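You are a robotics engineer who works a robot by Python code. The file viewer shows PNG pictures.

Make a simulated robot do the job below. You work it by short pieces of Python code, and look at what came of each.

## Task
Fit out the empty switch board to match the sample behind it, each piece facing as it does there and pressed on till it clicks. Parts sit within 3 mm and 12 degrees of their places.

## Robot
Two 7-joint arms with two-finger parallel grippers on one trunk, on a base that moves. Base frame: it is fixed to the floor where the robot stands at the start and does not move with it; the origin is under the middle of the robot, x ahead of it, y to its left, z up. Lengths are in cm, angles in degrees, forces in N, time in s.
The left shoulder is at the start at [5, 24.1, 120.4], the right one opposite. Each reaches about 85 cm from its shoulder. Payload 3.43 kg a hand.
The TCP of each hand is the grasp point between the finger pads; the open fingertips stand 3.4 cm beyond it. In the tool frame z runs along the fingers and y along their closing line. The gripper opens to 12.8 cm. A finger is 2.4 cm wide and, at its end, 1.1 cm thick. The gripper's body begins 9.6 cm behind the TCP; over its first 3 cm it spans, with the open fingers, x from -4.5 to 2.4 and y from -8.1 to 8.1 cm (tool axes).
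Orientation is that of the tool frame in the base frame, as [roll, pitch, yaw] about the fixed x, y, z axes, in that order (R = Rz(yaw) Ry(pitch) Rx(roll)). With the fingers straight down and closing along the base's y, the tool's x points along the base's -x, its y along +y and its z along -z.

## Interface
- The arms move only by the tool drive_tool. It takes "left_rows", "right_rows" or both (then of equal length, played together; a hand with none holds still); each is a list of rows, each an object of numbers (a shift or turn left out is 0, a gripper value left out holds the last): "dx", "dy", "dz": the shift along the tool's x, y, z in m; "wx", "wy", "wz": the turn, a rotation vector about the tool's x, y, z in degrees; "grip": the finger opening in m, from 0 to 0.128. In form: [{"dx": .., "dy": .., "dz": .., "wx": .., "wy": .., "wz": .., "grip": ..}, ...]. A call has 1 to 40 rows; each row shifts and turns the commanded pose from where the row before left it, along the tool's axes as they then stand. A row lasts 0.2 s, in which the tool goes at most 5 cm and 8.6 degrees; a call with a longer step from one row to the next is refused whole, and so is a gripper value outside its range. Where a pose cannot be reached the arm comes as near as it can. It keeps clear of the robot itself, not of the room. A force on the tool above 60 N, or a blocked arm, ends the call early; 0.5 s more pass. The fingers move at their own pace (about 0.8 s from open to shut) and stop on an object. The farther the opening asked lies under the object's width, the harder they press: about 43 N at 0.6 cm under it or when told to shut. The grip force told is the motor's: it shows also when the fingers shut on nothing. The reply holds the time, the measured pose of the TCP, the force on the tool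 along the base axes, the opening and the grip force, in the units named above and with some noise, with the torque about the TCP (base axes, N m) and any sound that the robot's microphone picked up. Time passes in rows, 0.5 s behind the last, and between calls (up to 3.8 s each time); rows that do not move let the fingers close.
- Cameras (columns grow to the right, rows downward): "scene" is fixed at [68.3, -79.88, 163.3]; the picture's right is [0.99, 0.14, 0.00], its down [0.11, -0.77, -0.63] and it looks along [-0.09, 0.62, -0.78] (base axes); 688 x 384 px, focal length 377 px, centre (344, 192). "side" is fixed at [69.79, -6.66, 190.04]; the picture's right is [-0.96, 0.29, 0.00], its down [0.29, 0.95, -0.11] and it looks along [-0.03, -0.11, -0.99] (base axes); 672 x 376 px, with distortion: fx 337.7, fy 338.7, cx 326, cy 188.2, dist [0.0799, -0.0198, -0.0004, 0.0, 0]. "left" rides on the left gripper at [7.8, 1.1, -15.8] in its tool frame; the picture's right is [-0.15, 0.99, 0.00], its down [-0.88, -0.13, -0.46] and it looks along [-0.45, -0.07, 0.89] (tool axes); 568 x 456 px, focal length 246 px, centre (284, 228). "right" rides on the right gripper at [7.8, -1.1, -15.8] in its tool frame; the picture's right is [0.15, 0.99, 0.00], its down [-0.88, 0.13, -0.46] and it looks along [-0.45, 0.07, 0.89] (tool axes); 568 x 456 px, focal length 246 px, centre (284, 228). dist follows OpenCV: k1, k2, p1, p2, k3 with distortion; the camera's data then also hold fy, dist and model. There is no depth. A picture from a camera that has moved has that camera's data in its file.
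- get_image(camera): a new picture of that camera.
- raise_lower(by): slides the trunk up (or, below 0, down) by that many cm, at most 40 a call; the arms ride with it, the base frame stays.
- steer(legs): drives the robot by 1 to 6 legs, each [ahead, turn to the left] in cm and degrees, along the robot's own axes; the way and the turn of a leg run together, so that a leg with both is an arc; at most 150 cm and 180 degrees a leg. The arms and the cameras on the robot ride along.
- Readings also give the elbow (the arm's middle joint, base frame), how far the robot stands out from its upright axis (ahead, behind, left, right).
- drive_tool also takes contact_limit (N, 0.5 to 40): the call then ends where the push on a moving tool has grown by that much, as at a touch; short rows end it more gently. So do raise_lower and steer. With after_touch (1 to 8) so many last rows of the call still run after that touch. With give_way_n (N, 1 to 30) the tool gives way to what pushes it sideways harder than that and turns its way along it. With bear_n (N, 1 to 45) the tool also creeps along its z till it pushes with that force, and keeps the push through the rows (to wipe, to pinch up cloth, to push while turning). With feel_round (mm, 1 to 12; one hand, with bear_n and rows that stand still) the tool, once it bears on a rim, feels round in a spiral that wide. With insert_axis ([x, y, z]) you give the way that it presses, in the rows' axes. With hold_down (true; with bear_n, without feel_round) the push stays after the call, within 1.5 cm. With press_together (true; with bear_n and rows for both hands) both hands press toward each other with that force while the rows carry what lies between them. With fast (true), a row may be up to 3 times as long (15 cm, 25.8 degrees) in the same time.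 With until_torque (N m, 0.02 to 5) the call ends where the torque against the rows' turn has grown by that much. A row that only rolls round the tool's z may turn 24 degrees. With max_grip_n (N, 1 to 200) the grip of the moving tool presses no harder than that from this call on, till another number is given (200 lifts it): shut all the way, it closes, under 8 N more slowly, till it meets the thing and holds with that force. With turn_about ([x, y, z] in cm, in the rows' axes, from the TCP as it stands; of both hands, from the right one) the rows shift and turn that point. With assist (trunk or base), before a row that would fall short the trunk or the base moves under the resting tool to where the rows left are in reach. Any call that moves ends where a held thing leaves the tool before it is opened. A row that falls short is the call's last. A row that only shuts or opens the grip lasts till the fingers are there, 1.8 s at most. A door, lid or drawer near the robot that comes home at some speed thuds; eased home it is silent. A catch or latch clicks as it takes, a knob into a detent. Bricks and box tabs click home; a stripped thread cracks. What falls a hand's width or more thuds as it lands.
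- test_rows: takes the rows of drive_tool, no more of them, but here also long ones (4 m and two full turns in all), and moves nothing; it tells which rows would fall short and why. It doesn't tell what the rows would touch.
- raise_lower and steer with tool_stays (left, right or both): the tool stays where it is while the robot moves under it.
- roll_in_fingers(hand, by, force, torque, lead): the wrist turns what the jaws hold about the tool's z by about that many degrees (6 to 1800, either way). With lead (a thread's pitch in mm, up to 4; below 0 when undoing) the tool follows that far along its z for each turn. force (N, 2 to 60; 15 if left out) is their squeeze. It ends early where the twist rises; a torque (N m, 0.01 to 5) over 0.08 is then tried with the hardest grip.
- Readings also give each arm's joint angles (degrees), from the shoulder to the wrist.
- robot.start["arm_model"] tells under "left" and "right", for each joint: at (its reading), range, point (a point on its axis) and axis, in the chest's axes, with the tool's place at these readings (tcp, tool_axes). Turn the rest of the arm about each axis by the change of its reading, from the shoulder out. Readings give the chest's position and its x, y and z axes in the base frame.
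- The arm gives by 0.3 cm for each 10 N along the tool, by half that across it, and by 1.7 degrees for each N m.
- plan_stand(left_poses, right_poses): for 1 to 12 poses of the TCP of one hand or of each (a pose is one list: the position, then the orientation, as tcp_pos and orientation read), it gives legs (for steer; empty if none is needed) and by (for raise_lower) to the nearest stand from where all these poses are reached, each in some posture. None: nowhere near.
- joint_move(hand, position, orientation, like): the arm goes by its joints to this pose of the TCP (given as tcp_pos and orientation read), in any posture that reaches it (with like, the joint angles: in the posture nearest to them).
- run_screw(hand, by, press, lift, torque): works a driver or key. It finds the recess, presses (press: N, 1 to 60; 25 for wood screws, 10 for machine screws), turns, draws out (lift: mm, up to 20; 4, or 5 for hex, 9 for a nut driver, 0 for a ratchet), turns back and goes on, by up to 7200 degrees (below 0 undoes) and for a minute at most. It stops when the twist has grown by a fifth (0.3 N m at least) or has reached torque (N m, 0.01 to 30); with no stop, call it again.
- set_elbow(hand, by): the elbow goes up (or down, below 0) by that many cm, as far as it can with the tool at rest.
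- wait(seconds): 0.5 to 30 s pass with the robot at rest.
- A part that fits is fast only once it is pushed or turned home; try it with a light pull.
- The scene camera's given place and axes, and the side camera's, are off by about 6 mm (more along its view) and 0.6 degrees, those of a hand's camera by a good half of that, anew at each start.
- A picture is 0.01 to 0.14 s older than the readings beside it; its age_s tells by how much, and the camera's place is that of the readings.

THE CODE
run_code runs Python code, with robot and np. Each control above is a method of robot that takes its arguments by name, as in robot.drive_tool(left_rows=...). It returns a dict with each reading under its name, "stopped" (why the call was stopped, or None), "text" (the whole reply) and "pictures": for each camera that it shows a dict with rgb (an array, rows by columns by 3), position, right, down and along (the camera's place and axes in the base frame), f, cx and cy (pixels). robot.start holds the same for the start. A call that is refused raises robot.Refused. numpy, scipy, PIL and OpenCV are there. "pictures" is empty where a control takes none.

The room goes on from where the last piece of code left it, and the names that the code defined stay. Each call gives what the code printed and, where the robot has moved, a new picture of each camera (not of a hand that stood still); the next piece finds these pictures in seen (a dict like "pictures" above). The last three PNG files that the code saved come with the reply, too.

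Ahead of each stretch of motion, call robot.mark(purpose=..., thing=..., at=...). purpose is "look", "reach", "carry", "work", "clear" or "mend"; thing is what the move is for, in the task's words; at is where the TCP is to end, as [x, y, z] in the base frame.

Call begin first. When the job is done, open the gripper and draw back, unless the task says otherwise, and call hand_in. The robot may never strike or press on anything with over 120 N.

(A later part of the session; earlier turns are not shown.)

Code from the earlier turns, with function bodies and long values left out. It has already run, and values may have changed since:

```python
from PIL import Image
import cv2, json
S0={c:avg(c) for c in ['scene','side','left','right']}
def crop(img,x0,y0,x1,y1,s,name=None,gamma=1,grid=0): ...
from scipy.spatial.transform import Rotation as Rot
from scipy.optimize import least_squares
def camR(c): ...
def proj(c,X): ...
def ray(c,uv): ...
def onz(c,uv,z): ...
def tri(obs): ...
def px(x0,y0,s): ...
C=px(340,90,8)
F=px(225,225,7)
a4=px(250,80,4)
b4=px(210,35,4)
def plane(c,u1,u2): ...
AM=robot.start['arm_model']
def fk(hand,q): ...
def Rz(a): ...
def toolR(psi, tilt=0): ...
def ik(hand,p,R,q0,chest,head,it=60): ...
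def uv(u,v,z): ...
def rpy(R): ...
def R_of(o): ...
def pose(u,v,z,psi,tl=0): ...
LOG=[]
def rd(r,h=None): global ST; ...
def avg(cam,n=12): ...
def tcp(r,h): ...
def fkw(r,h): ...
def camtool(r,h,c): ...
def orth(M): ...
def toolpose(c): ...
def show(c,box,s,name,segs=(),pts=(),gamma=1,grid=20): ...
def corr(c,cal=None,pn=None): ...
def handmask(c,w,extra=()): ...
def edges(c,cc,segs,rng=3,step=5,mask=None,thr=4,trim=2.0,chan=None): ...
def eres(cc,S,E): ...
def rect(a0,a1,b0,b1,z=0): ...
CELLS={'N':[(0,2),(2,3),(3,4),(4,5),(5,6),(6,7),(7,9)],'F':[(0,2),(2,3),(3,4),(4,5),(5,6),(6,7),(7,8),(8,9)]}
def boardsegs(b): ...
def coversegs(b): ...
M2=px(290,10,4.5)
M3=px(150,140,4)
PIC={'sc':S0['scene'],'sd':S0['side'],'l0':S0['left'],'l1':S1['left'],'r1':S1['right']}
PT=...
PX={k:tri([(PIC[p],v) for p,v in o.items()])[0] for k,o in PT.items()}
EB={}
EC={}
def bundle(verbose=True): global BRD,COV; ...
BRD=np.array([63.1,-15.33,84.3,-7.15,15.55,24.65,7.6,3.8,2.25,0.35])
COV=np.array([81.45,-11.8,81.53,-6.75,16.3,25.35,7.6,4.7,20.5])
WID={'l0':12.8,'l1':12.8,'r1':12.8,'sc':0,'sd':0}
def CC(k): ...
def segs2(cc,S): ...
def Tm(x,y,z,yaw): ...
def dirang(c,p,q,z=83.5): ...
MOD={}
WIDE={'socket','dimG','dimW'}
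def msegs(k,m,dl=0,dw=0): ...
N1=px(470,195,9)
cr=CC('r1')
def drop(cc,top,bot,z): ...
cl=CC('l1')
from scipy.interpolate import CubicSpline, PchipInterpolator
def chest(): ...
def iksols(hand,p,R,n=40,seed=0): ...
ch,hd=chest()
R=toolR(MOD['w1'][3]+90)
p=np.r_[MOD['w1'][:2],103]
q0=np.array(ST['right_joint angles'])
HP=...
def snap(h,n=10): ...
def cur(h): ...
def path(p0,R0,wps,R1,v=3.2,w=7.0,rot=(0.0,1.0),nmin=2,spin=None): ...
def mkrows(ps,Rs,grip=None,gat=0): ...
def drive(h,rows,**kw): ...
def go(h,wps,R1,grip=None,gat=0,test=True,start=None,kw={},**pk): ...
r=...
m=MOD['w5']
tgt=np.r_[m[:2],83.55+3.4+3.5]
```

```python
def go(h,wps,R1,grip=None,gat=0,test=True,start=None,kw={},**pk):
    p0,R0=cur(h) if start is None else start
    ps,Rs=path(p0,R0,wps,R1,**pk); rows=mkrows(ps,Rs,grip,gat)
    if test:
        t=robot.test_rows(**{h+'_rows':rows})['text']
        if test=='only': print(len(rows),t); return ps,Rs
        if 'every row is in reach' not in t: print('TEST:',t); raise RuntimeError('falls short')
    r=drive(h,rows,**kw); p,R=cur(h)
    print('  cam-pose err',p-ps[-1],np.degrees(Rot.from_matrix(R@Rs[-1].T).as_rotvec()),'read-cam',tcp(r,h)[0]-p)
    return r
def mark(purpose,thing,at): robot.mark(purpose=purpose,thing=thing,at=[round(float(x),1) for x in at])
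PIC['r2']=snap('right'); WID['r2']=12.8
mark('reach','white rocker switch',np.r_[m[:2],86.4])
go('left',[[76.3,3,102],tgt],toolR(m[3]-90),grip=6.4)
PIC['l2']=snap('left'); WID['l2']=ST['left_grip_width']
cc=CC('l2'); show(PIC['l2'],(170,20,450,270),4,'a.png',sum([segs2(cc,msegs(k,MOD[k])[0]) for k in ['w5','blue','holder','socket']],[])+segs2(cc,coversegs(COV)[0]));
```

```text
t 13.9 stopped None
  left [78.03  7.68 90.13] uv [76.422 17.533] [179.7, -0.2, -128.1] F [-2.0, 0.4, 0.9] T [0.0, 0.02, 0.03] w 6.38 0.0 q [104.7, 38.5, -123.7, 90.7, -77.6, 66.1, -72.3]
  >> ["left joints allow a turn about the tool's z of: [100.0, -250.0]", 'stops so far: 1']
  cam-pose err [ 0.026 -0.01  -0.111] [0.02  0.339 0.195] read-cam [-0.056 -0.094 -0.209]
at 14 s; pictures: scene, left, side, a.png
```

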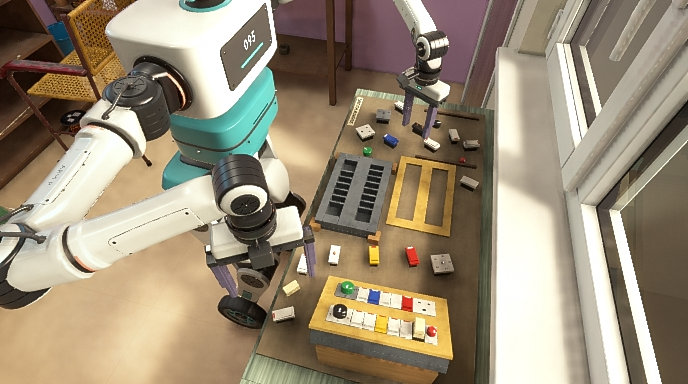

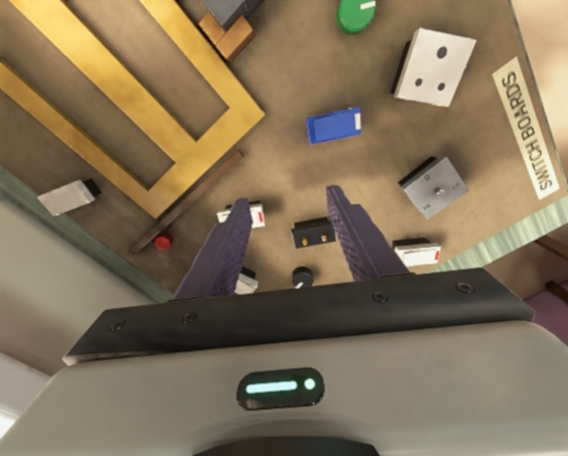

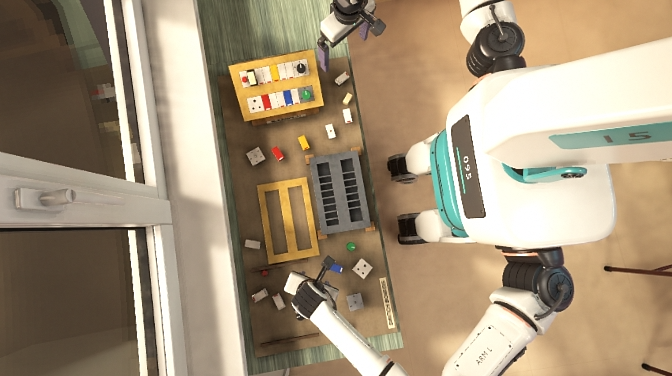

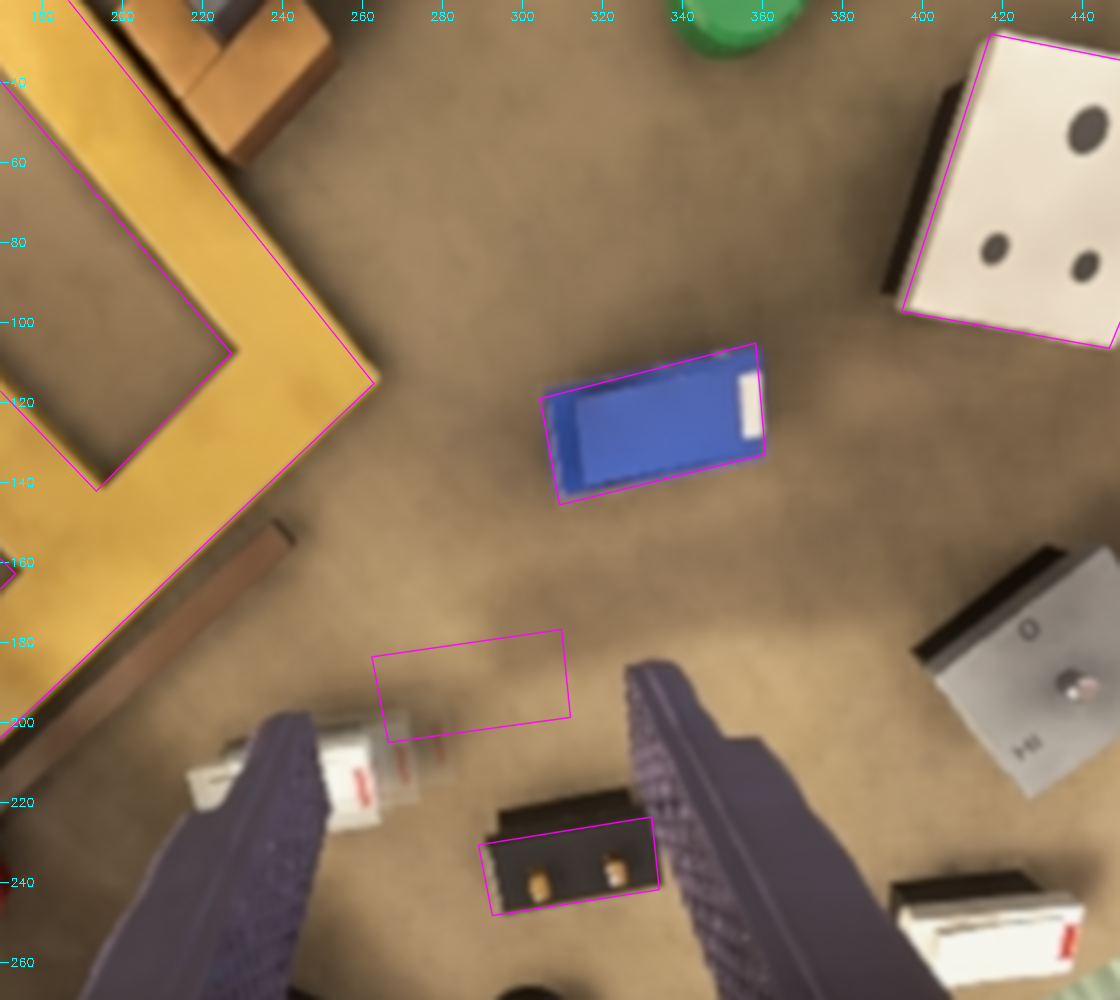

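```python
ims=[robot.get_image(camera='left')['pictures']['left'] for i in range(6)]
print([i['age_s'] for i in ims])
Image.fromarray(np.vstack([np.hstack([crop(i['rgb'],195,165,315,245,4,grid=20) for i in ims[j:j+3]]) for j in (0,3)])).save('a.png')
sc=avg('scene',6); sd=avg('side',6)
Image.fromarray(np.hstack([crop(S0['scene']['rgb'],370,100,490,180,6,grid=20),crop(sc['rgb'],370,100,490,180,6,grid=20)])).save('b.png')
print(LOG[-1]['text'])
```

```text
[0.04, 0.04, 0.04, 0.04, 0.04, 0.04]
t: 13.9
left_tcp_pos: [78.03, 7.68, 90.13]
left_orientation: [179.7, -0.2, -128.1]
left_contact_force: [-2.0, 0.4, 0.9]
left_wrist_torque: [0.0, 0.02, 0.03]
left_grip_width: 6.38
left_grip_force: 0.0
left_joint angles: [104.7, 38.5, -123.7, 90.7, -77.6, 66.1, -72.3]
left_elbow: [61.2, 29.48, 125.57]
right_tcp_pos: [51.4, -51.06, 103.03]
right_orientation: [179.9, 0.0, 113.6]
right_contact_force: [-0.4, 0.5, 0.3]
right_wrist_torque: [-0.01, 0.02, 0.0]
right_grip_width: 12.79
right_grip_force: 0.0
right_joint angles: [81.0, 85.7, -68.0, 122.0, -83.4, 101.2, -86.6]
right_elbow: [24.5, -62.64, 120.42]
left joints allow a turn about the tool's z of: [100.0, -250.0]
trunk travel left (down, up): [-37.6, 2.5]
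robot x, y, heading: [24.55, -6.71, -10.2]
stands out: [57.1, 28.0, 49.6, 61.2]
chest position: [24.6, -6.96, 120.44]
chest axes: [[0.9852, -0.1713, 0.0], [0.1713, 0.9852, 0.0], [0.0, 0.0, 1.0]]
stops so far: 1
at 14 s; pictures: a.png, b.png
```

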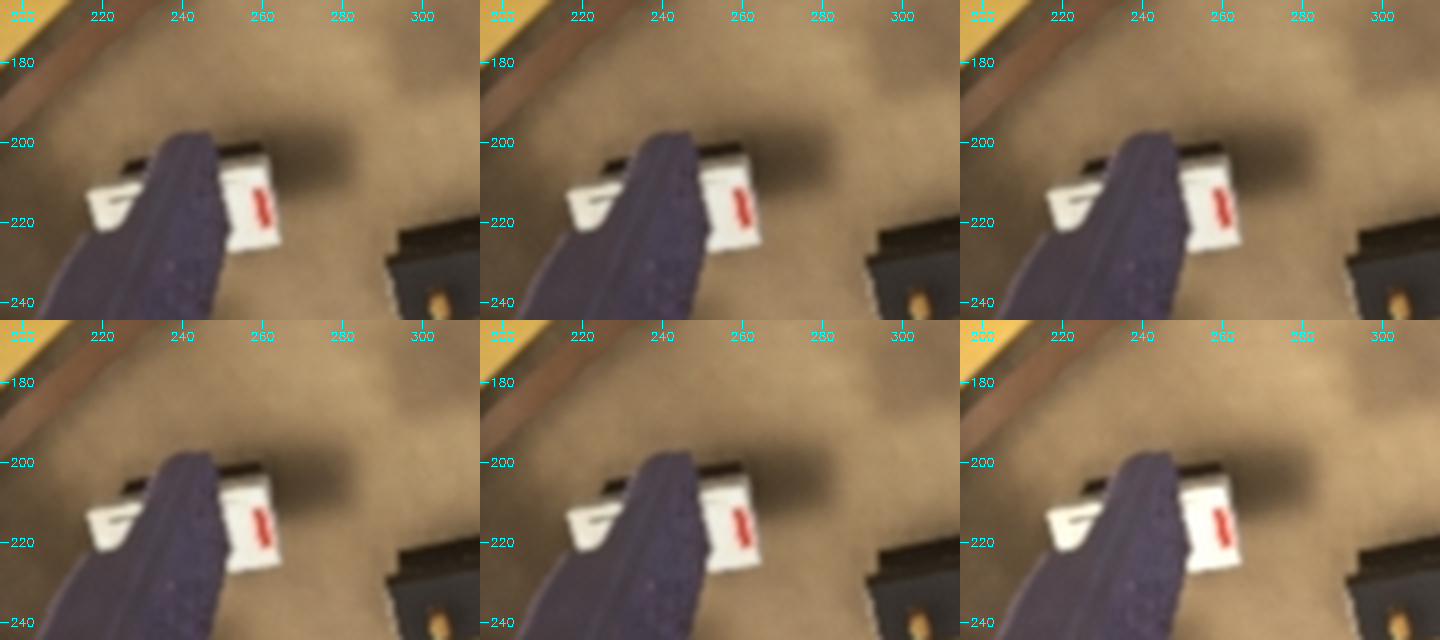

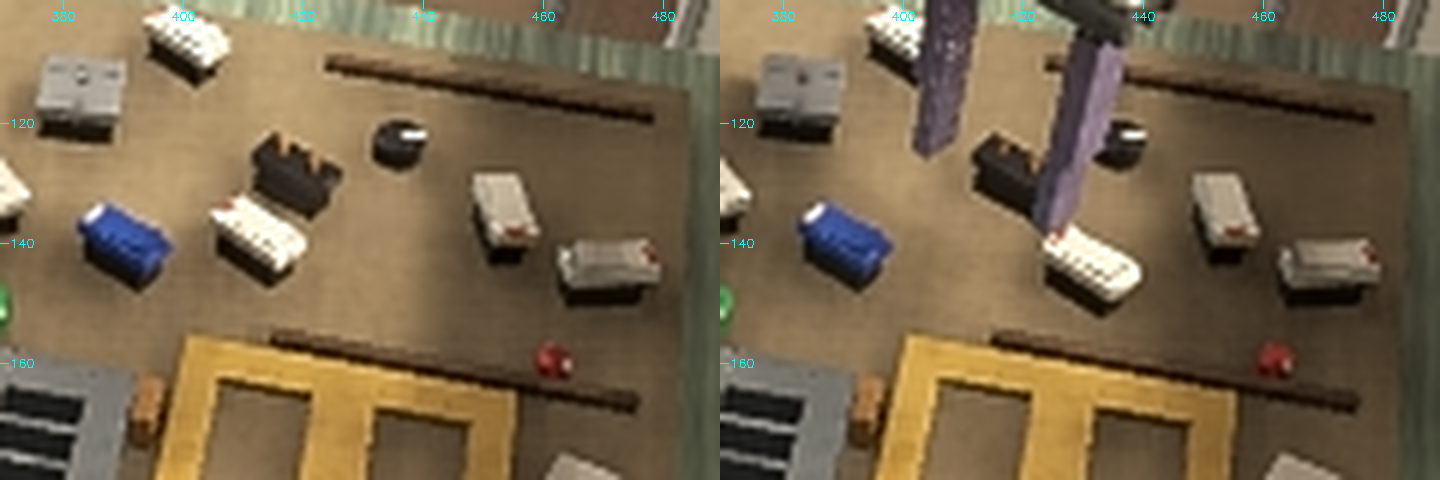

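```python
PIC['l2']=snap('left')
DIM=dict(l=4.5,w=2.22,ww=4.47,t=0.75,h=2.6,bl=3.7,bw=1.65,bww=3.9)
def modmodel(k,campos_local,D=None,body=True):
    D=D or DIM; w=D['ww'] if k in WIDE else D['w']; bw=D['bww'] if k in WIDE else D['bw']; l=D['l']
    S=[];tag=[]
    top=rect(-l/2,l/2,-w/2,w/2); bot=rect(-l/2,l/2,-w/2,w/2,-D['t']); bb=rect(-D['bl']/2,D['bl']/2,-bw/2,bw/2,-D['h'])
    for i in range(4):
        n=np.cross(top[i][1]-top[i][0],[0,0,1]); n/=np.linalg.norm(n); d=campos_local-top[i].mean(0); s=n@d/d[2]
        if s<=0.02: S.append(top[i]); tag.append(i)
        else:
            S.append(bot[i]); tag.append(4+i)
            if body and s>0.3: S.append(bb[i]); tag.append(8+i)
    return tag
def allsegs(k,D=None):
    D=D or DIM; w=D['ww'] if k in WIDE else D['w']; bw=D['bww'] if k in WIDE else D['bw']; l=D['l']
    return np.array(rect(-l/2,l/2,-w/2,w/2)+rect(-l/2,l/2,-w/2,w/2,-D['t'])+rect(-D['bl']/2,D['bl']/2,-bw/2,bw/2,-D['h']))
def modedges(k,m,pk,rng=2.5,body=True):
    cc=CC(pk); tag=modmodel(k,(cc['position']-m[:3])@Rz(m[3]),body=body); S=Tm(*m)(allsegs(k))
    white=k[0]=='w' or k in('ind','blank','socket','dimW','yellow')
    pol=[(1 if t>=8 else (-1 if white else 0)) for t in tag]
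    E_=edges(PIC[pk],cc,(S[tag],pol),rng=rng,step=5,mask=handmask(PIC[pk],WID[pk]),thr=5,trim=2.5)
    if len(E_): E_[:,0]=np.array(tag)[E_[:,0].astype(int)]
    return E_
def fitmod(k,pks,freez=False,rngs=(3,2,1.5),m=None):
    m=MOD[k].copy() if m is None else np.array(m,float); m0=m.copy()
    for rng in rngs:
        Es={pk:modedges(k,m,pk,rng) for pk in pks}
        def f(x):
            S=Tm(*x[:4])(allsegs(k))
            return np.concatenate([(eres(CC(pk),S,Es[pk])+x[4]*np.where(Es[pk][:,0]>=8,-1,1))/0.4 for pk in pks]+[[(x[2]-m0[2])/(1 if freez else 0.001),x[4]/0.3],(x[[0,1,3]]-m0[[0,1,3]])/[2,2,20]])
        s=least_squares(f,np.r_[m,0],loss='soft_l1'); m=s.x[:4]
    print(k,m,'d',m-m0,'bias',round(s.x[4],2),'n',[len(e) for e in Es.values()],'rms',round(float(np.sqrt(np.mean(s.fun**2))*0.4),2))
    return m,Es
def showmod(k,m,pk,Es=None,r_=42,s=6):
    cc=CC(pk); c=proj(cc,m[:3]); tag=modmodel(k,(cc['position']-m[:3])@Rz(m[3])); S=Tm(*m)(allsegs(k))
    x=int(np.clip(c[0],r_,PIC[pk]['rgb'].shape[1]-r_)); y=int(np.clip(c[1],r_,PIC[pk]['rgb'].shape[0]-r_))
    return show(PIC[pk],(x-r_,y-r_,x+r_,y+r_),s,None,segs2(cc,S[sorted(set(tag)|{0,1,2,3})]),[] if Es is None else Es[pk][:,2:4],grid=0)
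M4=px(170,20,4)
for k,v in {'c_near_+y':M4(381,377),'sock_e':M4(1088,130),'sock_1':M4(1085,266),'sock_2':M4(994,248)}.items(): PT[k]['l2']=v
show(PIC['l2'],(380,10,568,290),4.5,'a.png')
show(PIC['r2'],(250,0,568,310),4,'b.png',segs2(CC('r2'),boardsegs(BRD)[0])+sum([segs2(CC('r2'),msegs(k,MOD[k])[0]) for k in ['w1','w2','ind','yellow','red','dimW']],[]))
show(PIC['l2'],(20,0,270,280),4.5,'c.png',segs2(CC('l2'),coversegs(COV)[0]))
```

```text
at 14 s; pictures: a.png, b.png, c.png
```

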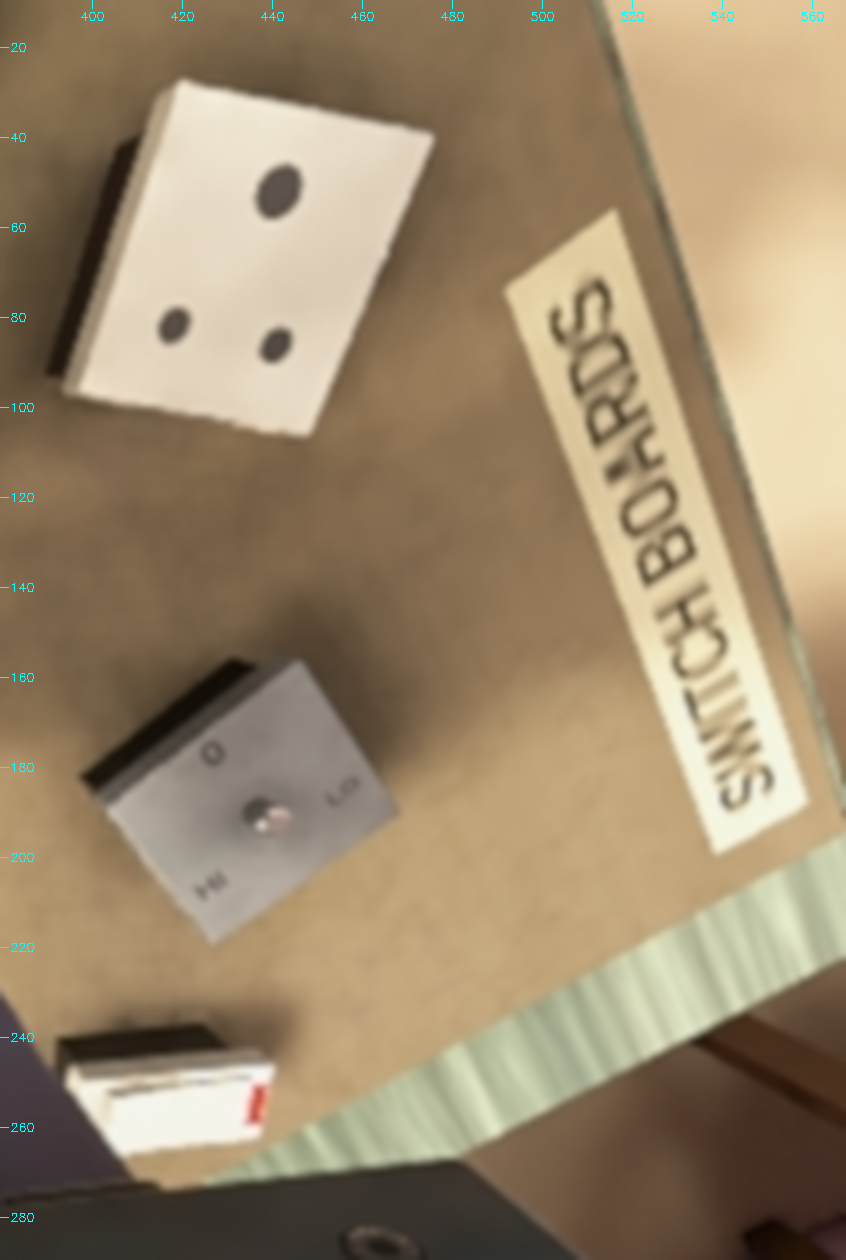

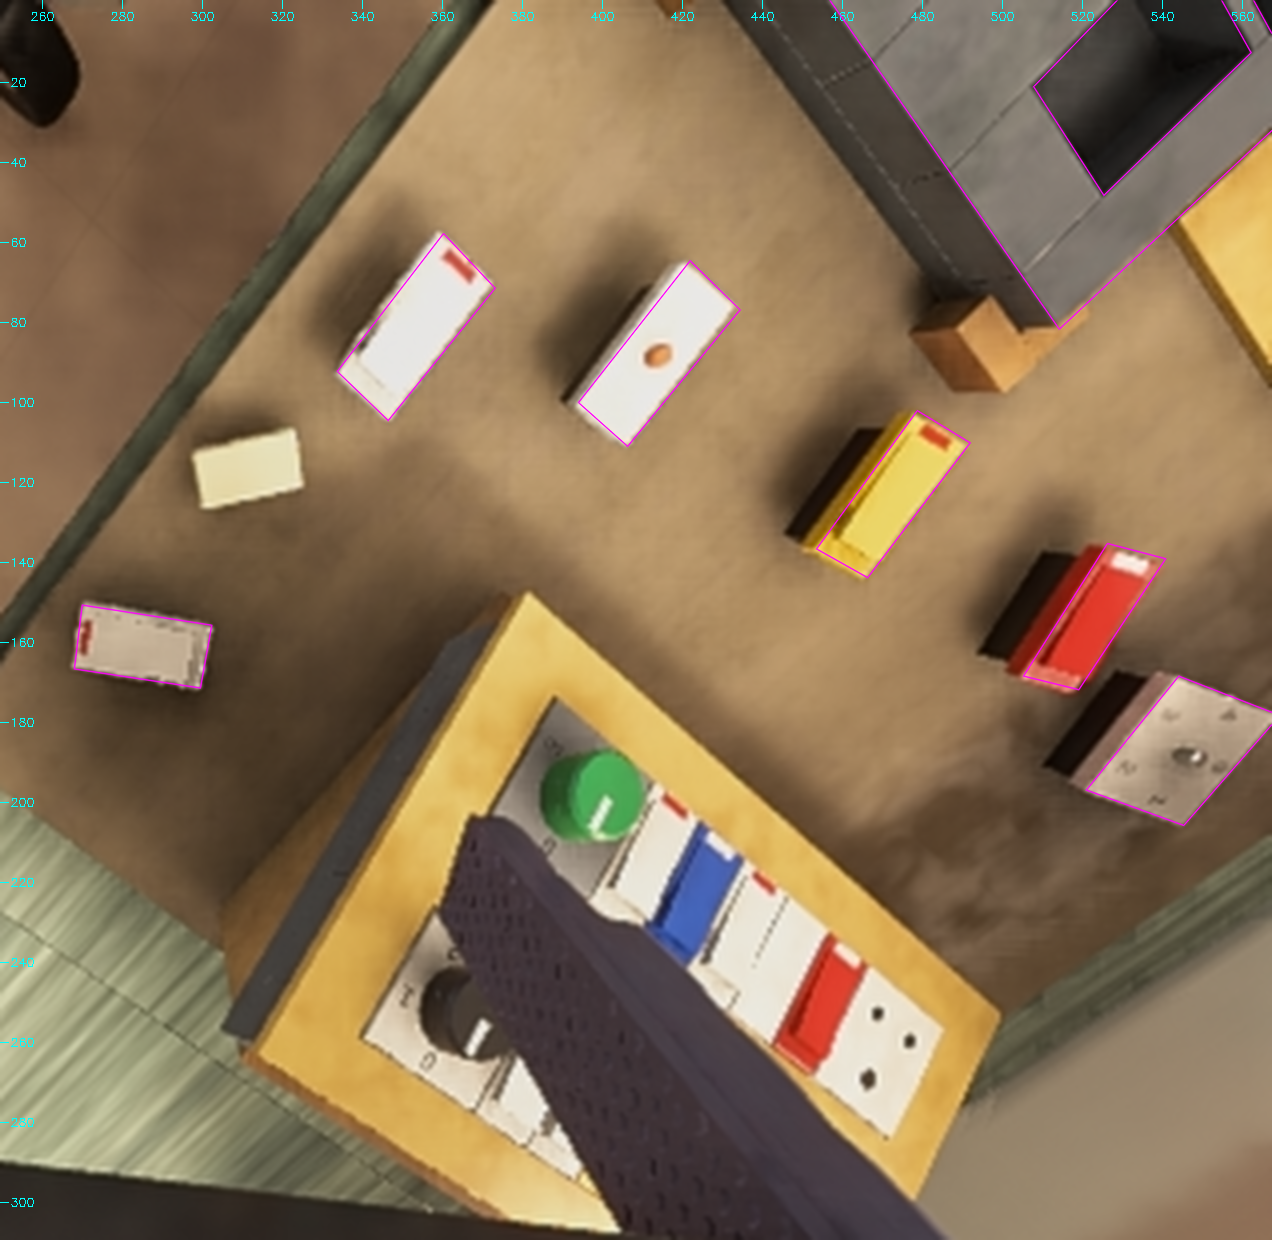

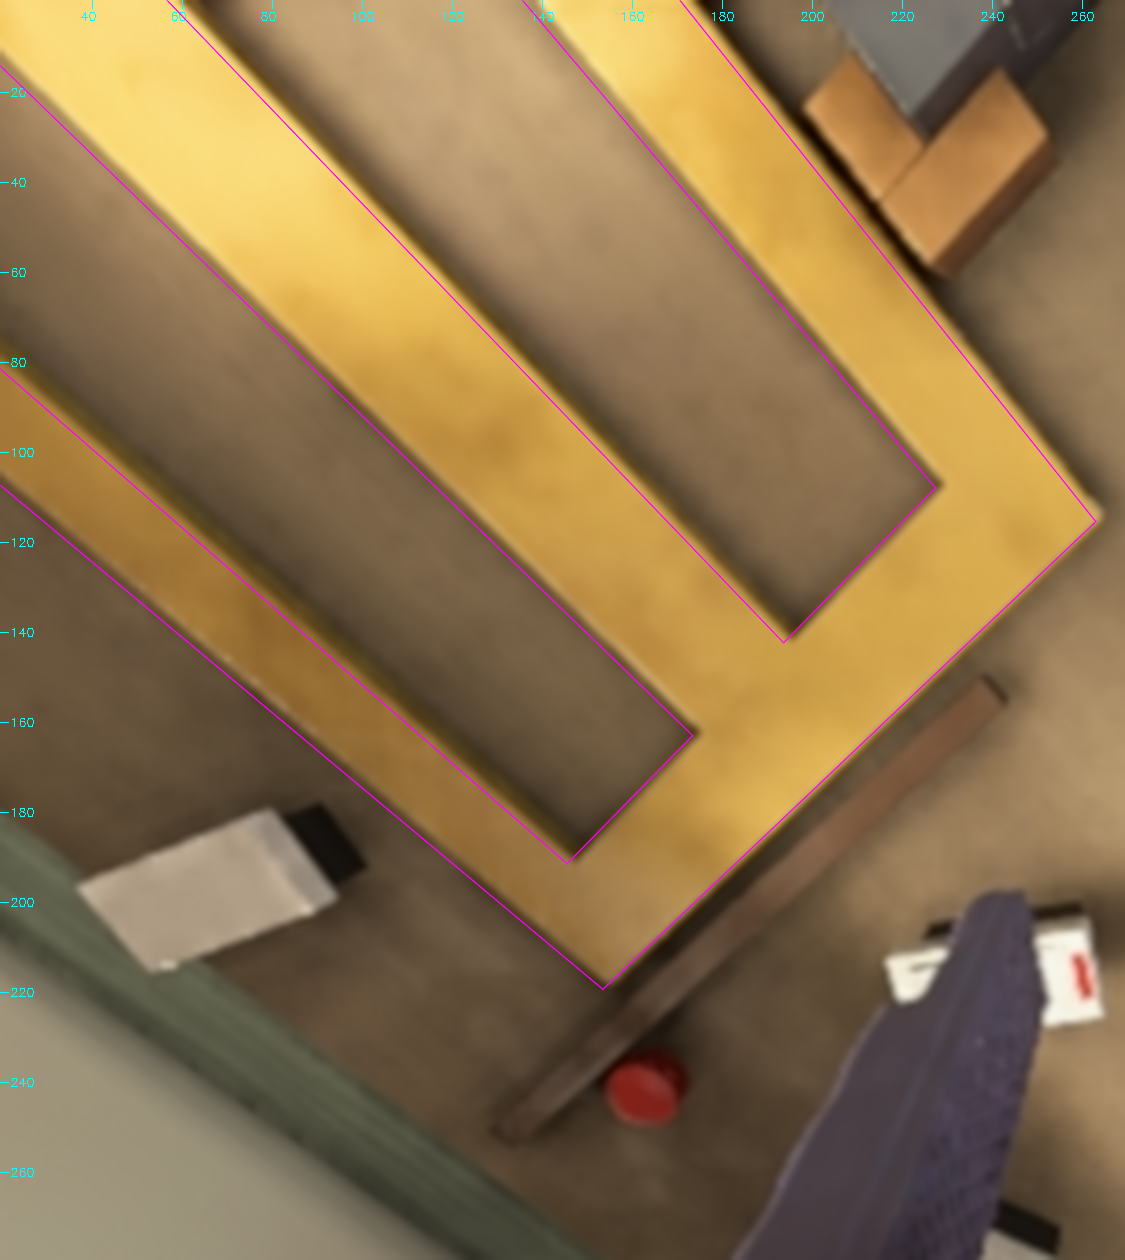

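```python
Q1=px(380,10,4.5);Q2=px(250,0,4);Q3=px(20,0,4.5)
PT['lab1']['l2']=Q1(617,207);PT['lab2']['l2']=Q1(502,289);PT['lab3']['l2']=Q1(716,857)
PT['sock_e']['l2']=Q1(279,191);PT['sock_1']['l2']=Q1(276,345);PT['sock_2']['l2']=Q1(174,326)
PT['s1']['r2']=Q2(529,591);PT['s2']['r2']=Q2(1001,1014);PT['s4']['r2']=Q2(258,1058);PT['ssock_e']['r2']=Q2(868,1079)
PT['indpeg']={'sc':a4(338,691),'sd':b4(482,385),'r1':M3(518,301),'r2':Q2(659,356)}
for k in ['mat_near+','mat_near-','rodA0','rodB0','rodB1','mat_far+']: PT.pop(k,None)
def board_edges(k,rng,cells=None,extra=()):
    cc=CC(k); S,pol=boardsegs(BRD); m=handmask(PIC[k],WID[k],extra)
    keep=[i for i in range(4) if (np.cross(S[i,1]-S[i,0],[0,0,1])@(cc['position']-S[i,0])<0)]
    names=[r+str(i+1) for r in 'NF' for i in range(len(CELLS[r]))]
    for j,nm_ in enumerate(names):
        if nm_ not in FILLED: keep+=list(range(4+4*j,8+4*j))
    E_=edges(PIC[k],cc,(S,pol),rng=rng,mask=m,step=8); return E_[np.isin(E_[:,0],keep)]
def cover_edges(k,rng):
    cc=CC(k); S,pol=coversegs(COV); m=handmask(PIC[k],WID[k])
    keep=[i for i in range(12) if (np.cross(S[i,1]-S[i,0],[0,0,1])@(cc['position']-S[i,0]))*(1 if i<4 else -1)<0]
    E_=edges(PIC[k],cc,(S,pol),rng=rng,mask=m,step=12,chan=[0.6,0.4,-0.7]); return E_[np.isin(E_[:,0],keep)]
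FILLED=[]
EB['r2']=board_edges('r2',2.5); 
for k in ['sc','sd','l1','l2','r1']: EC[k]=cover_edges(k,2.5)
EC.pop('l0'); bundle()
print([ (k,PX[k]) for k in ['sock_e','sock_1','sock_2','lab1','lab2','lab3']])
MOD['w5'][:2]=onz(CC('l2'),Q3(995,982),83.55)[:2]
for k in MOD: MOD[k][2]=83.55
til=[]
for k,pk in [('w5','l2'),('blue','l2'),('socket','l2'),('dimG','l2'),('blank','l2'),('holder','l2')]:
    m_,Es=fitmod(k,[pk]); til.append(showmod(k,m_,pk,Es,r_=45,s=5))
    if k=='w5': MOD[k]=m_
Image.fromarray(np.vstack([np.hstack(til[:3]),np.hstack(til[3:])])).save('a.png')
for k in ['socket','dimG','blank','blue']: fitmod(k,['l1','l2','sd'],freez=True)
```

```text
{'prior': (73, 0.48), 'pts': (196, 0.42), 'tipleft': (8, 0.63), 'tipright': (8, 0.86), 'bsc': (67, 0.26), 'bsd': (98, 0.25), 'bl0': (35, 0.43), 'bl1': (228, 0.33), 'br1': (70, 0.44), 'br2': (20, 0.94), 'csc': (20, 0.09), 'csd': (20, 0.09), 'cl1': (31, 0.1), 'cr1': (2, 0.11), 'cl2': (57, 0.06)}
scene [ 0.069  0.133  0.773 -0.1   -0.127 -0.185] [0.294 0.289 0.25  0.155 0.166 0.169]
side [-0.066  0.106 -0.331  0.202  0.18   0.219] [0.413 0.404 0.188 0.214 0.223 0.12 ]
left [-0.186  0.002  0.13   0.412  0.357  0.163] [0.054 0.056 0.06  0.135 0.122 0.099]
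right [-0.133  0.039  0.712  0.105  0.319  0.03 ] [0.066 0.063 0.063 0.157 0.159 0.103]
BRD [ 63.059 -15.424  84.475  -7.193  15.701  24.641   7.629   3.805   2.257   0.523] [0.058 0.051 0.106 0.111]
COV [ 81.363 -11.853  81.529  -6.723  16.251  25.304   7.628   4.648  20.365]
{'l0': [-0.05, 0.02, 0.03, 0.01, 0.0, -0.03], 'l1': [0.02, -0.03, -0.07, -0.04, -0.01, 0.02], 'r1': [0.01, 0.02, 0.01, -0.04, -0.0, 0.03], 'r2': [-0.01, 0.01, 0.01, 0.01, -0.01, 0.01], 'l2': [0.03, -0.02, 0.02, -0.0, -0.02, 0.03]}
[('sock_e', array([62.206,  8.556, 83.522])), ('sock_1', array([63.414, 10.539, 83.52 ])), ('sock_2', array([64.482,  8.973, 83.491])), ('lab1', array([56.839, 14.072, 80.995])), ('lab2', array([58.9  , 13.808, 80.972])), ('lab3', array([60.691, 28.909, 80.857]))]
w5 [ 83.401   6.181  83.55  -37.723] d [ 0.037 -0.029  0.     0.577] bias -0.0 n [2] rms 0.01
blue [ 71.208   6.544  83.55  -35.199] d [-0.012 -0.039  0.    -1.899] bias -0.35 n [26] rms 0.27
socket [  63.153    9.166   83.55  -145.813] d [-0.078  0.012 -0.    -0.377] bias -0.12 n [54] rms 0.19
dimG [ 68.247  17.894  83.55  -92.375] d [-0.083 -0.085 -0.     0.925] bias -0.1 n [38] rms 0.34
blank [ 93.716  -7.626  83.55  -26.994] d [-0.066  0.059 -0.    -1.694] bias 0.13 n [23] rms 0.14
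holder [ 79.708  13.192  83.55  -33.874] d [-0.18   0.123 -0.     2.426] bias -0.32 n [13] rms 0.37
socket [  63.121    9.189   83.468 -145.809] d [-0.109  0.035 -0.082 -0.372] bias -0.02 n [21, 54, 4] rms 0.17
dimG [ 68.229  18.002  83.394 -92.681] d [-0.1    0.023 -0.156  0.619] bias -0.09 n [24, 38, 6] rms 0.44
blank [ 93.751  -7.645  83.509 -26.981] d [-0.03   0.04  -0.041 -1.681] bias 0.11 n [7, 23, 4] rms 0.15
blue [ 71.2     6.56   83.487 -35.263] d [-0.02  -0.023 -0.063 -1.963] bias -0.33 n [12, 26, 4] rms 0.36
at 14 s; pictures: a.png
```

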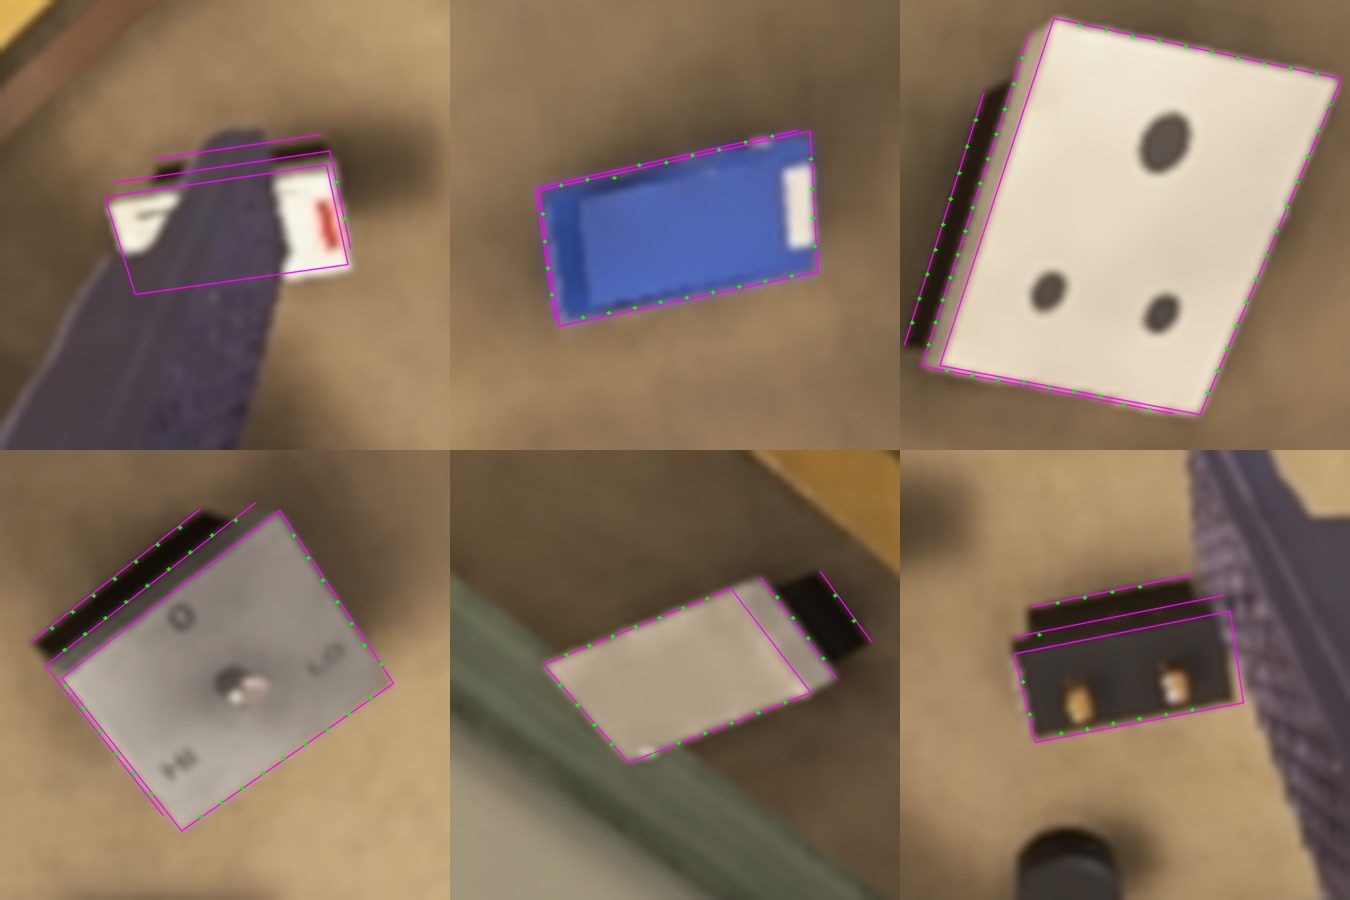

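```python
for k in MOD: MOD[k][2]=83.5
DIM['t']=0.8
NP=[10]
def look(h,n=10):
    # wait until the picture is steady, then average
    a=robot.get_image(camera=h)['pictures'][h]['rgb'].astype(np.float32)
    for i in range(8):
        b=robot.get_image(camera=h)['pictures'][h]['rgb'].astype(np.float32)
        d=cv2.GaussianBlur((b/b.mean((0,1))-a/a.mean((0,1))).mean(2),(0,0),2); a=b
        if np.abs(d).max()<0.15: break
        print('moving picture',np.abs(d).max())
    NP[0]+=1; k=h[0]+str(NP[0]); PIC[k]=avg(h,n); WID[k]=ST[h+'_grip_width']; READ[k]=ST; return k
READ={}
MOD['w5'][:2]+=[0.15,0.2]; m=MOD['w5']
mark('reach','white rocker switch',np.r_[m[:2],86.35])
go('left',[np.r_[m[:2],83.5+3.4+2.0]],toolR(m[3]-90),v=2.2)
k=look('left'); m_,Es=fitmod('w5',[k]); Image.fromarray(showmod('w5',m_,k,Es,r_=70,s=6)).save('a.png')
```

```text
t 15.4 stopped None
  left [83.57  6.29 88.73] uv [82.093 16.858] [-179.5, 0.2, -127.7] F [-0.1, -0.3, 0.8] T [0.01, 0.0, -0.03] w 6.38 0.1 q [98.6, 31.1, -120.8, 73.8, -74.8, 66.8, -80.3]
  >> ["left joints allow a turn about the tool's z of: [90.0, -260.0]", 'stops so far: 1']
  cam-pose err [ 0.107 -0.083 -0.07 ] [-0.179 -0.571  0.011] read-cam [-0.088 -0.008 -0.1  ]
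w5 [ 83.492   6.506  83.5   -37.781] d [-0.058  0.125  0.    -0.058] bias -0.21 n [25] rms 0.17
at 15 s; pictures: scene, left, side, a.png
```

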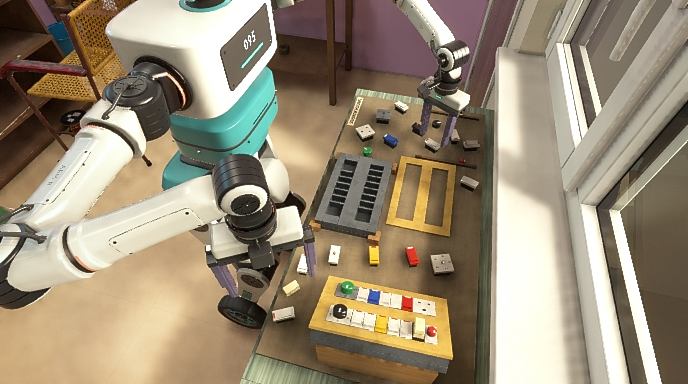

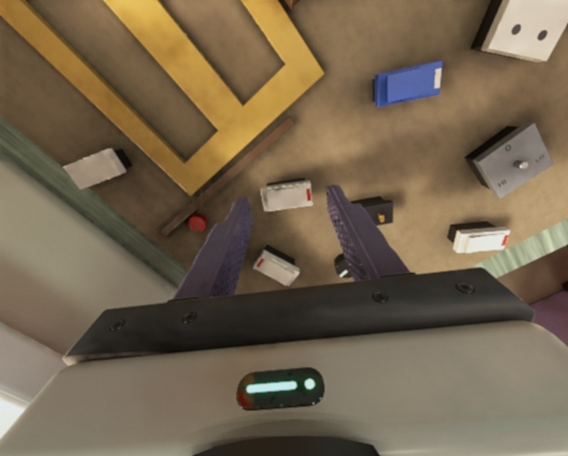

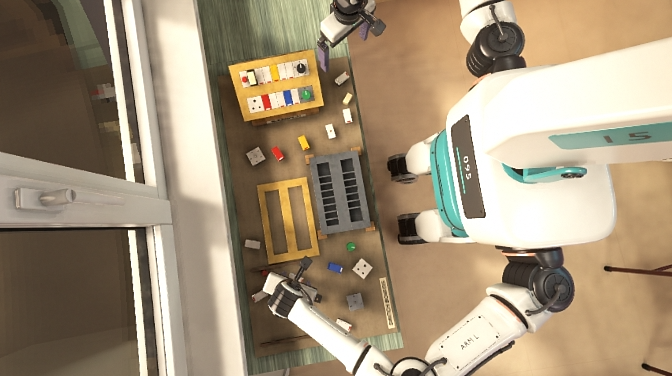

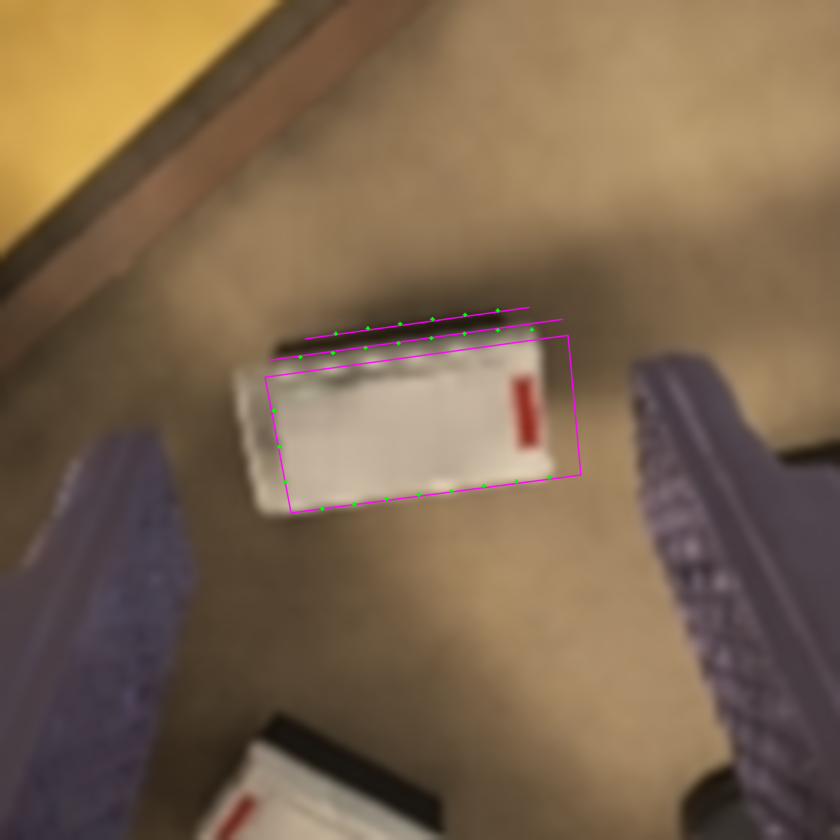

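```python
def coarse(k,m,pk,span=1.0):
    """grid search on silhouette gradient before the edge fit"""
    cc=CC(pk); img=cv2.GaussianBlur(PIC[pk]['rgb'],(0,0),0.7); mk=handmask(PIC[pk],WID[pk])
    tag=[t for t in modmodel(k,(cc['position']-m[:3])@Rz(m[3]),body=False)]; A_=allsegs(k)[tag]; t=np.linspace(0.12,0.88,9)
    P_=(A_[:,None,0]+t[None,:,None]*(A_[:,None,1]-A_[:,None,0])); best=(-1,None)
    for dy in np.arange(-6,6.1,2):
      for a in np.arange(-span,span+.01,0.08):
        for b in np.arange(-span,span+.01,0.08):
            mm=np.r_[m[:2]+(Rz(m[3])@[a,b,0])[:2],m[2],m[3]+dy]; q=proj(cc,Tm(*mm)(P_)); d=q[:,-1]-q[:,0]; d/=np.linalg.norm(d,axis=1)[:,None]; n=np.stack([-d[:,1],d[:,0]],1)[:,None]
            g=np.stack([q+1.2*n,q-1.2*n]).astype(np.float32).reshape(1,-1,2)
            v=cv2.remap(img,g[...,0],g[...,1],cv2.INTER_LINEAR).reshape(2,len(tag),9,3)
            ok=mk[np.clip(q[...,1].astype(int),0,455),np.clip(q[...,0].astype(int),0,567)]==0
            sc=(np.minimum(np.linalg.norm(((v[0]-v[1])*ok[...,None]).mean(1),axis=1),70)).sum()-0.5*np.hypot(a,b)
            if sc>best[0]: best=(sc,mm)
    return best[1]
m0=coarse('w5',MOD['w5'],k,0.7); m_,Es=fitmod('w5',[k],m=m0,rngs=(2,1.5))
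for kk,mm in [('blue',[71.208,6.544,83.5,-35.2]),('blank',[93.73,-7.63,83.5,-27]),('dimG',[68.25,17.92,83.5,-92.4])]:
    a,_=fitmod(kk,['l2'],m=mm); b,_=fitmod(kk,[k],m=a); MOD[kk]=(a+b)/2
E_=cover_edges(k,3); print(eres(CC(k),coversegs(COV)[0],E_).round(1),E_[:,0])
Image.fromarray(np.hstack([showmod('w5',m_,k,Es,r_=50,s=6),showmod('w5',m_,'l2',r_=50,s=6)])).save('a.png')
```

```text
w5 [ 83.856   6.222  83.5   -37.347] d [ 0.024  0.033  0.    -1.624] bias -0.09 n [28] rms 0.27
blue [ 71.204   6.556  83.5   -35.195] d [-0.004  0.012  0.     0.005] bias -0.33 n [26] rms 0.28
blue [ 71.296   6.524  83.5   -35.729] d [ 0.092 -0.032 -0.    -0.533] bias -0.36 n [37] rms 0.17
blank [ 93.778  -7.657  83.5   -27.026] d [ 0.048 -0.027 -0.    -0.026] bias 0.08 n [23] rms 0.08
blank [ 93.794  -7.663  83.5   -27.324] d [ 0.015 -0.006 -0.    -0.298] bias 0.03 n [25] rms 0.11
dimG [ 68.233  17.942  83.5   -92.388] d [-0.017  0.022 -0.     0.012] bias -0.16 n [38] rms 0.29
dimG [ 68.353  17.87   83.5   -92.506] d [ 0.12  -0.072 -0.    -0.119] bias -0.24 n [50] rms 0.38
[-0.3 -0.3 -0.3 -0.3 -0.3 -0.3 -0.2 -0.3 -0.4 -0.3 -0.4 -0.4 -0.4 -0.4 -0.5 -0.4 -0.5 -0.5 -0.5 -0.5 -0.5 -0.5 -0.5 -0.4 -0.  -0.1 -0.1 -0.1 -0.1 -0.  -0.
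 -0.   0.   0.1  0.1  0.2  0.2  0.3  0.8  0.7  0.7  0.8  0.8  0.8  0.8  0.8  0.8  0.7  0.1  0.   0.   0.1  0.1  0.   0.1  0.6  0.6  0.6  0.5  0.5  0.5  0.6
  0.6  0.5  0.5  0.6  0.6  0.5  0.5  0.6  0.5] [ 1.  1.  1.  1.  1.  1.  1.  1.  1.  1.  1.  1.  1.  1.  1.  1.  1.  1.  1.  1.  1.  1.  1.  1.  2.  2.  2.  2.  2.  2.  2.  2.  2.  2.  2.  2.  2.  2.  3.
  3.  3.  3.  3.  3.  3.  3.  3.  3.  6.  6.  6.  6. 10. 10. 10. 11. 11. 11. 11. 11. 11. 11. 11. 11. 11. 11. 11. 11. 11. 11. 11.]
at 15 s; pictures: a.png
```

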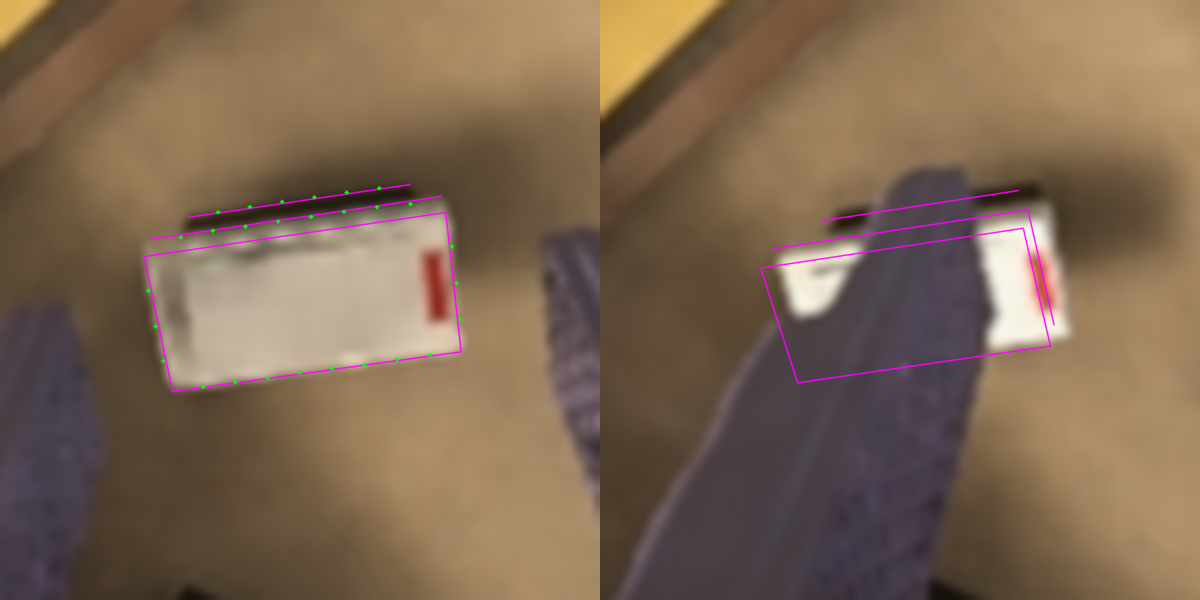

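```python
CMD={}
def startpose(h):
    p,R=cur(h)
    if h in CMD: R=R@Rot.from_rotvec(0.6*Rot.from_matrix(R.T@CMD[h][1]).as_rotvec()).as_matrix()
    return p,R
def integ(pose,rows):
    p,R=pose; p=p.copy()
    for r in rows:
        p=p+R@np.array([r.get('dx',0),r.get('dy',0),r.get('dz',0)])*100; R=R@Rot.from_rotvec(np.radians([r.get('wx',0),r.get('wy',0),r.get('wz',0)])).as_matrix()
    return p,R
def go(h,wps,R1,grip=None,gat=0,test=True,start=None,kw={},after=(),before=(),**pk):
    p0,R0=startpose(h) if start is None else start
    ps,Rs=path(p0,R0,wps,R1,**pk); rows=list(before)+mkrows(ps,Rs,grip,gat)+list(after)
    if test:
        t=robot.test_rows(**{h+'_rows':rows})['text']
        if test=='only': print(len(rows),t); return ps,Rs
        if 'every row is in reach' not in t: print('TEST:',t); raise RuntimeError('falls short')
    c0=CMD.get(h,(p0,R0)); r=drive(h,rows,**kw); p,R=cur(h)
    CMD[h]=integ(c0,rows) if not (r['stopped'] or kw) else (p,R)
    print('  err',p-ps[-1],np.degrees(Rot.from_matrix(R@Rs[-1].T).as_rotvec()),'vsCMD',p-CMD[h][0],np.degrees(Rot.from_matrix(R@CMD[h][1].T).as_rotvec()),'read-cam',tcp(r,h)[0]-p)
    return r
p,R=cur('left'); CMD['left']=(p-[0.133,-0.093,-0.181],Rot.from_rotvec(np.radians([0.16,0.23,-0.2])).as_matrix()@R)
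MOD['w5']=m=m_
tg=np.r_[m[:2],83.5-0.58+3.4]
mark('reach','white rocker switch',tg)
go('left',[tg],toolR(m[3]-90),v=1.0,after=[{},{'grip':0.0}])
k=look('left'); m_,Es=fitmod('w5',[k],rngs=(2,1.5)); Image.fromarray(showmod('w5',m_,k,Es,r_=60,s=7)).save('a.png')
p,R=toolpose(PIC[k]); print('in hand',R.T@(m_[:3]-p))
```

```text
t 18.0 stopped None
  left [83.59  6.13 86.12] uv [82.134 16.702] [179.8, 0.3, -127.3] F [-0.5, 0.8, 0.5] T [0.02, 0.02, -0.01] w 4.37 43.1 q [95.3, 29.5, -120.9, 70.7, -75.3, 65.5, -80.7]
  >> ["left joints allow a turn about the tool's z of: [90.0, -260.0]", 'stops so far: 1']
  err [-0.052  0.161  0.044] [0.352 0.109 0.125] vsCMD [ 0.086  0.066 -0.137] [0.288 0.016 0.204] read-cam [-0.215 -0.253 -0.244]
w5 [ 83.885   6.26   83.5   -37.121] d [ 0.029  0.038 -0.     0.226] bias -0.11 n [21] rms 0.07
in hand [ 0.06  -0.154  2.863]
at 18 s; pictures: scene, left, side, a.png
```

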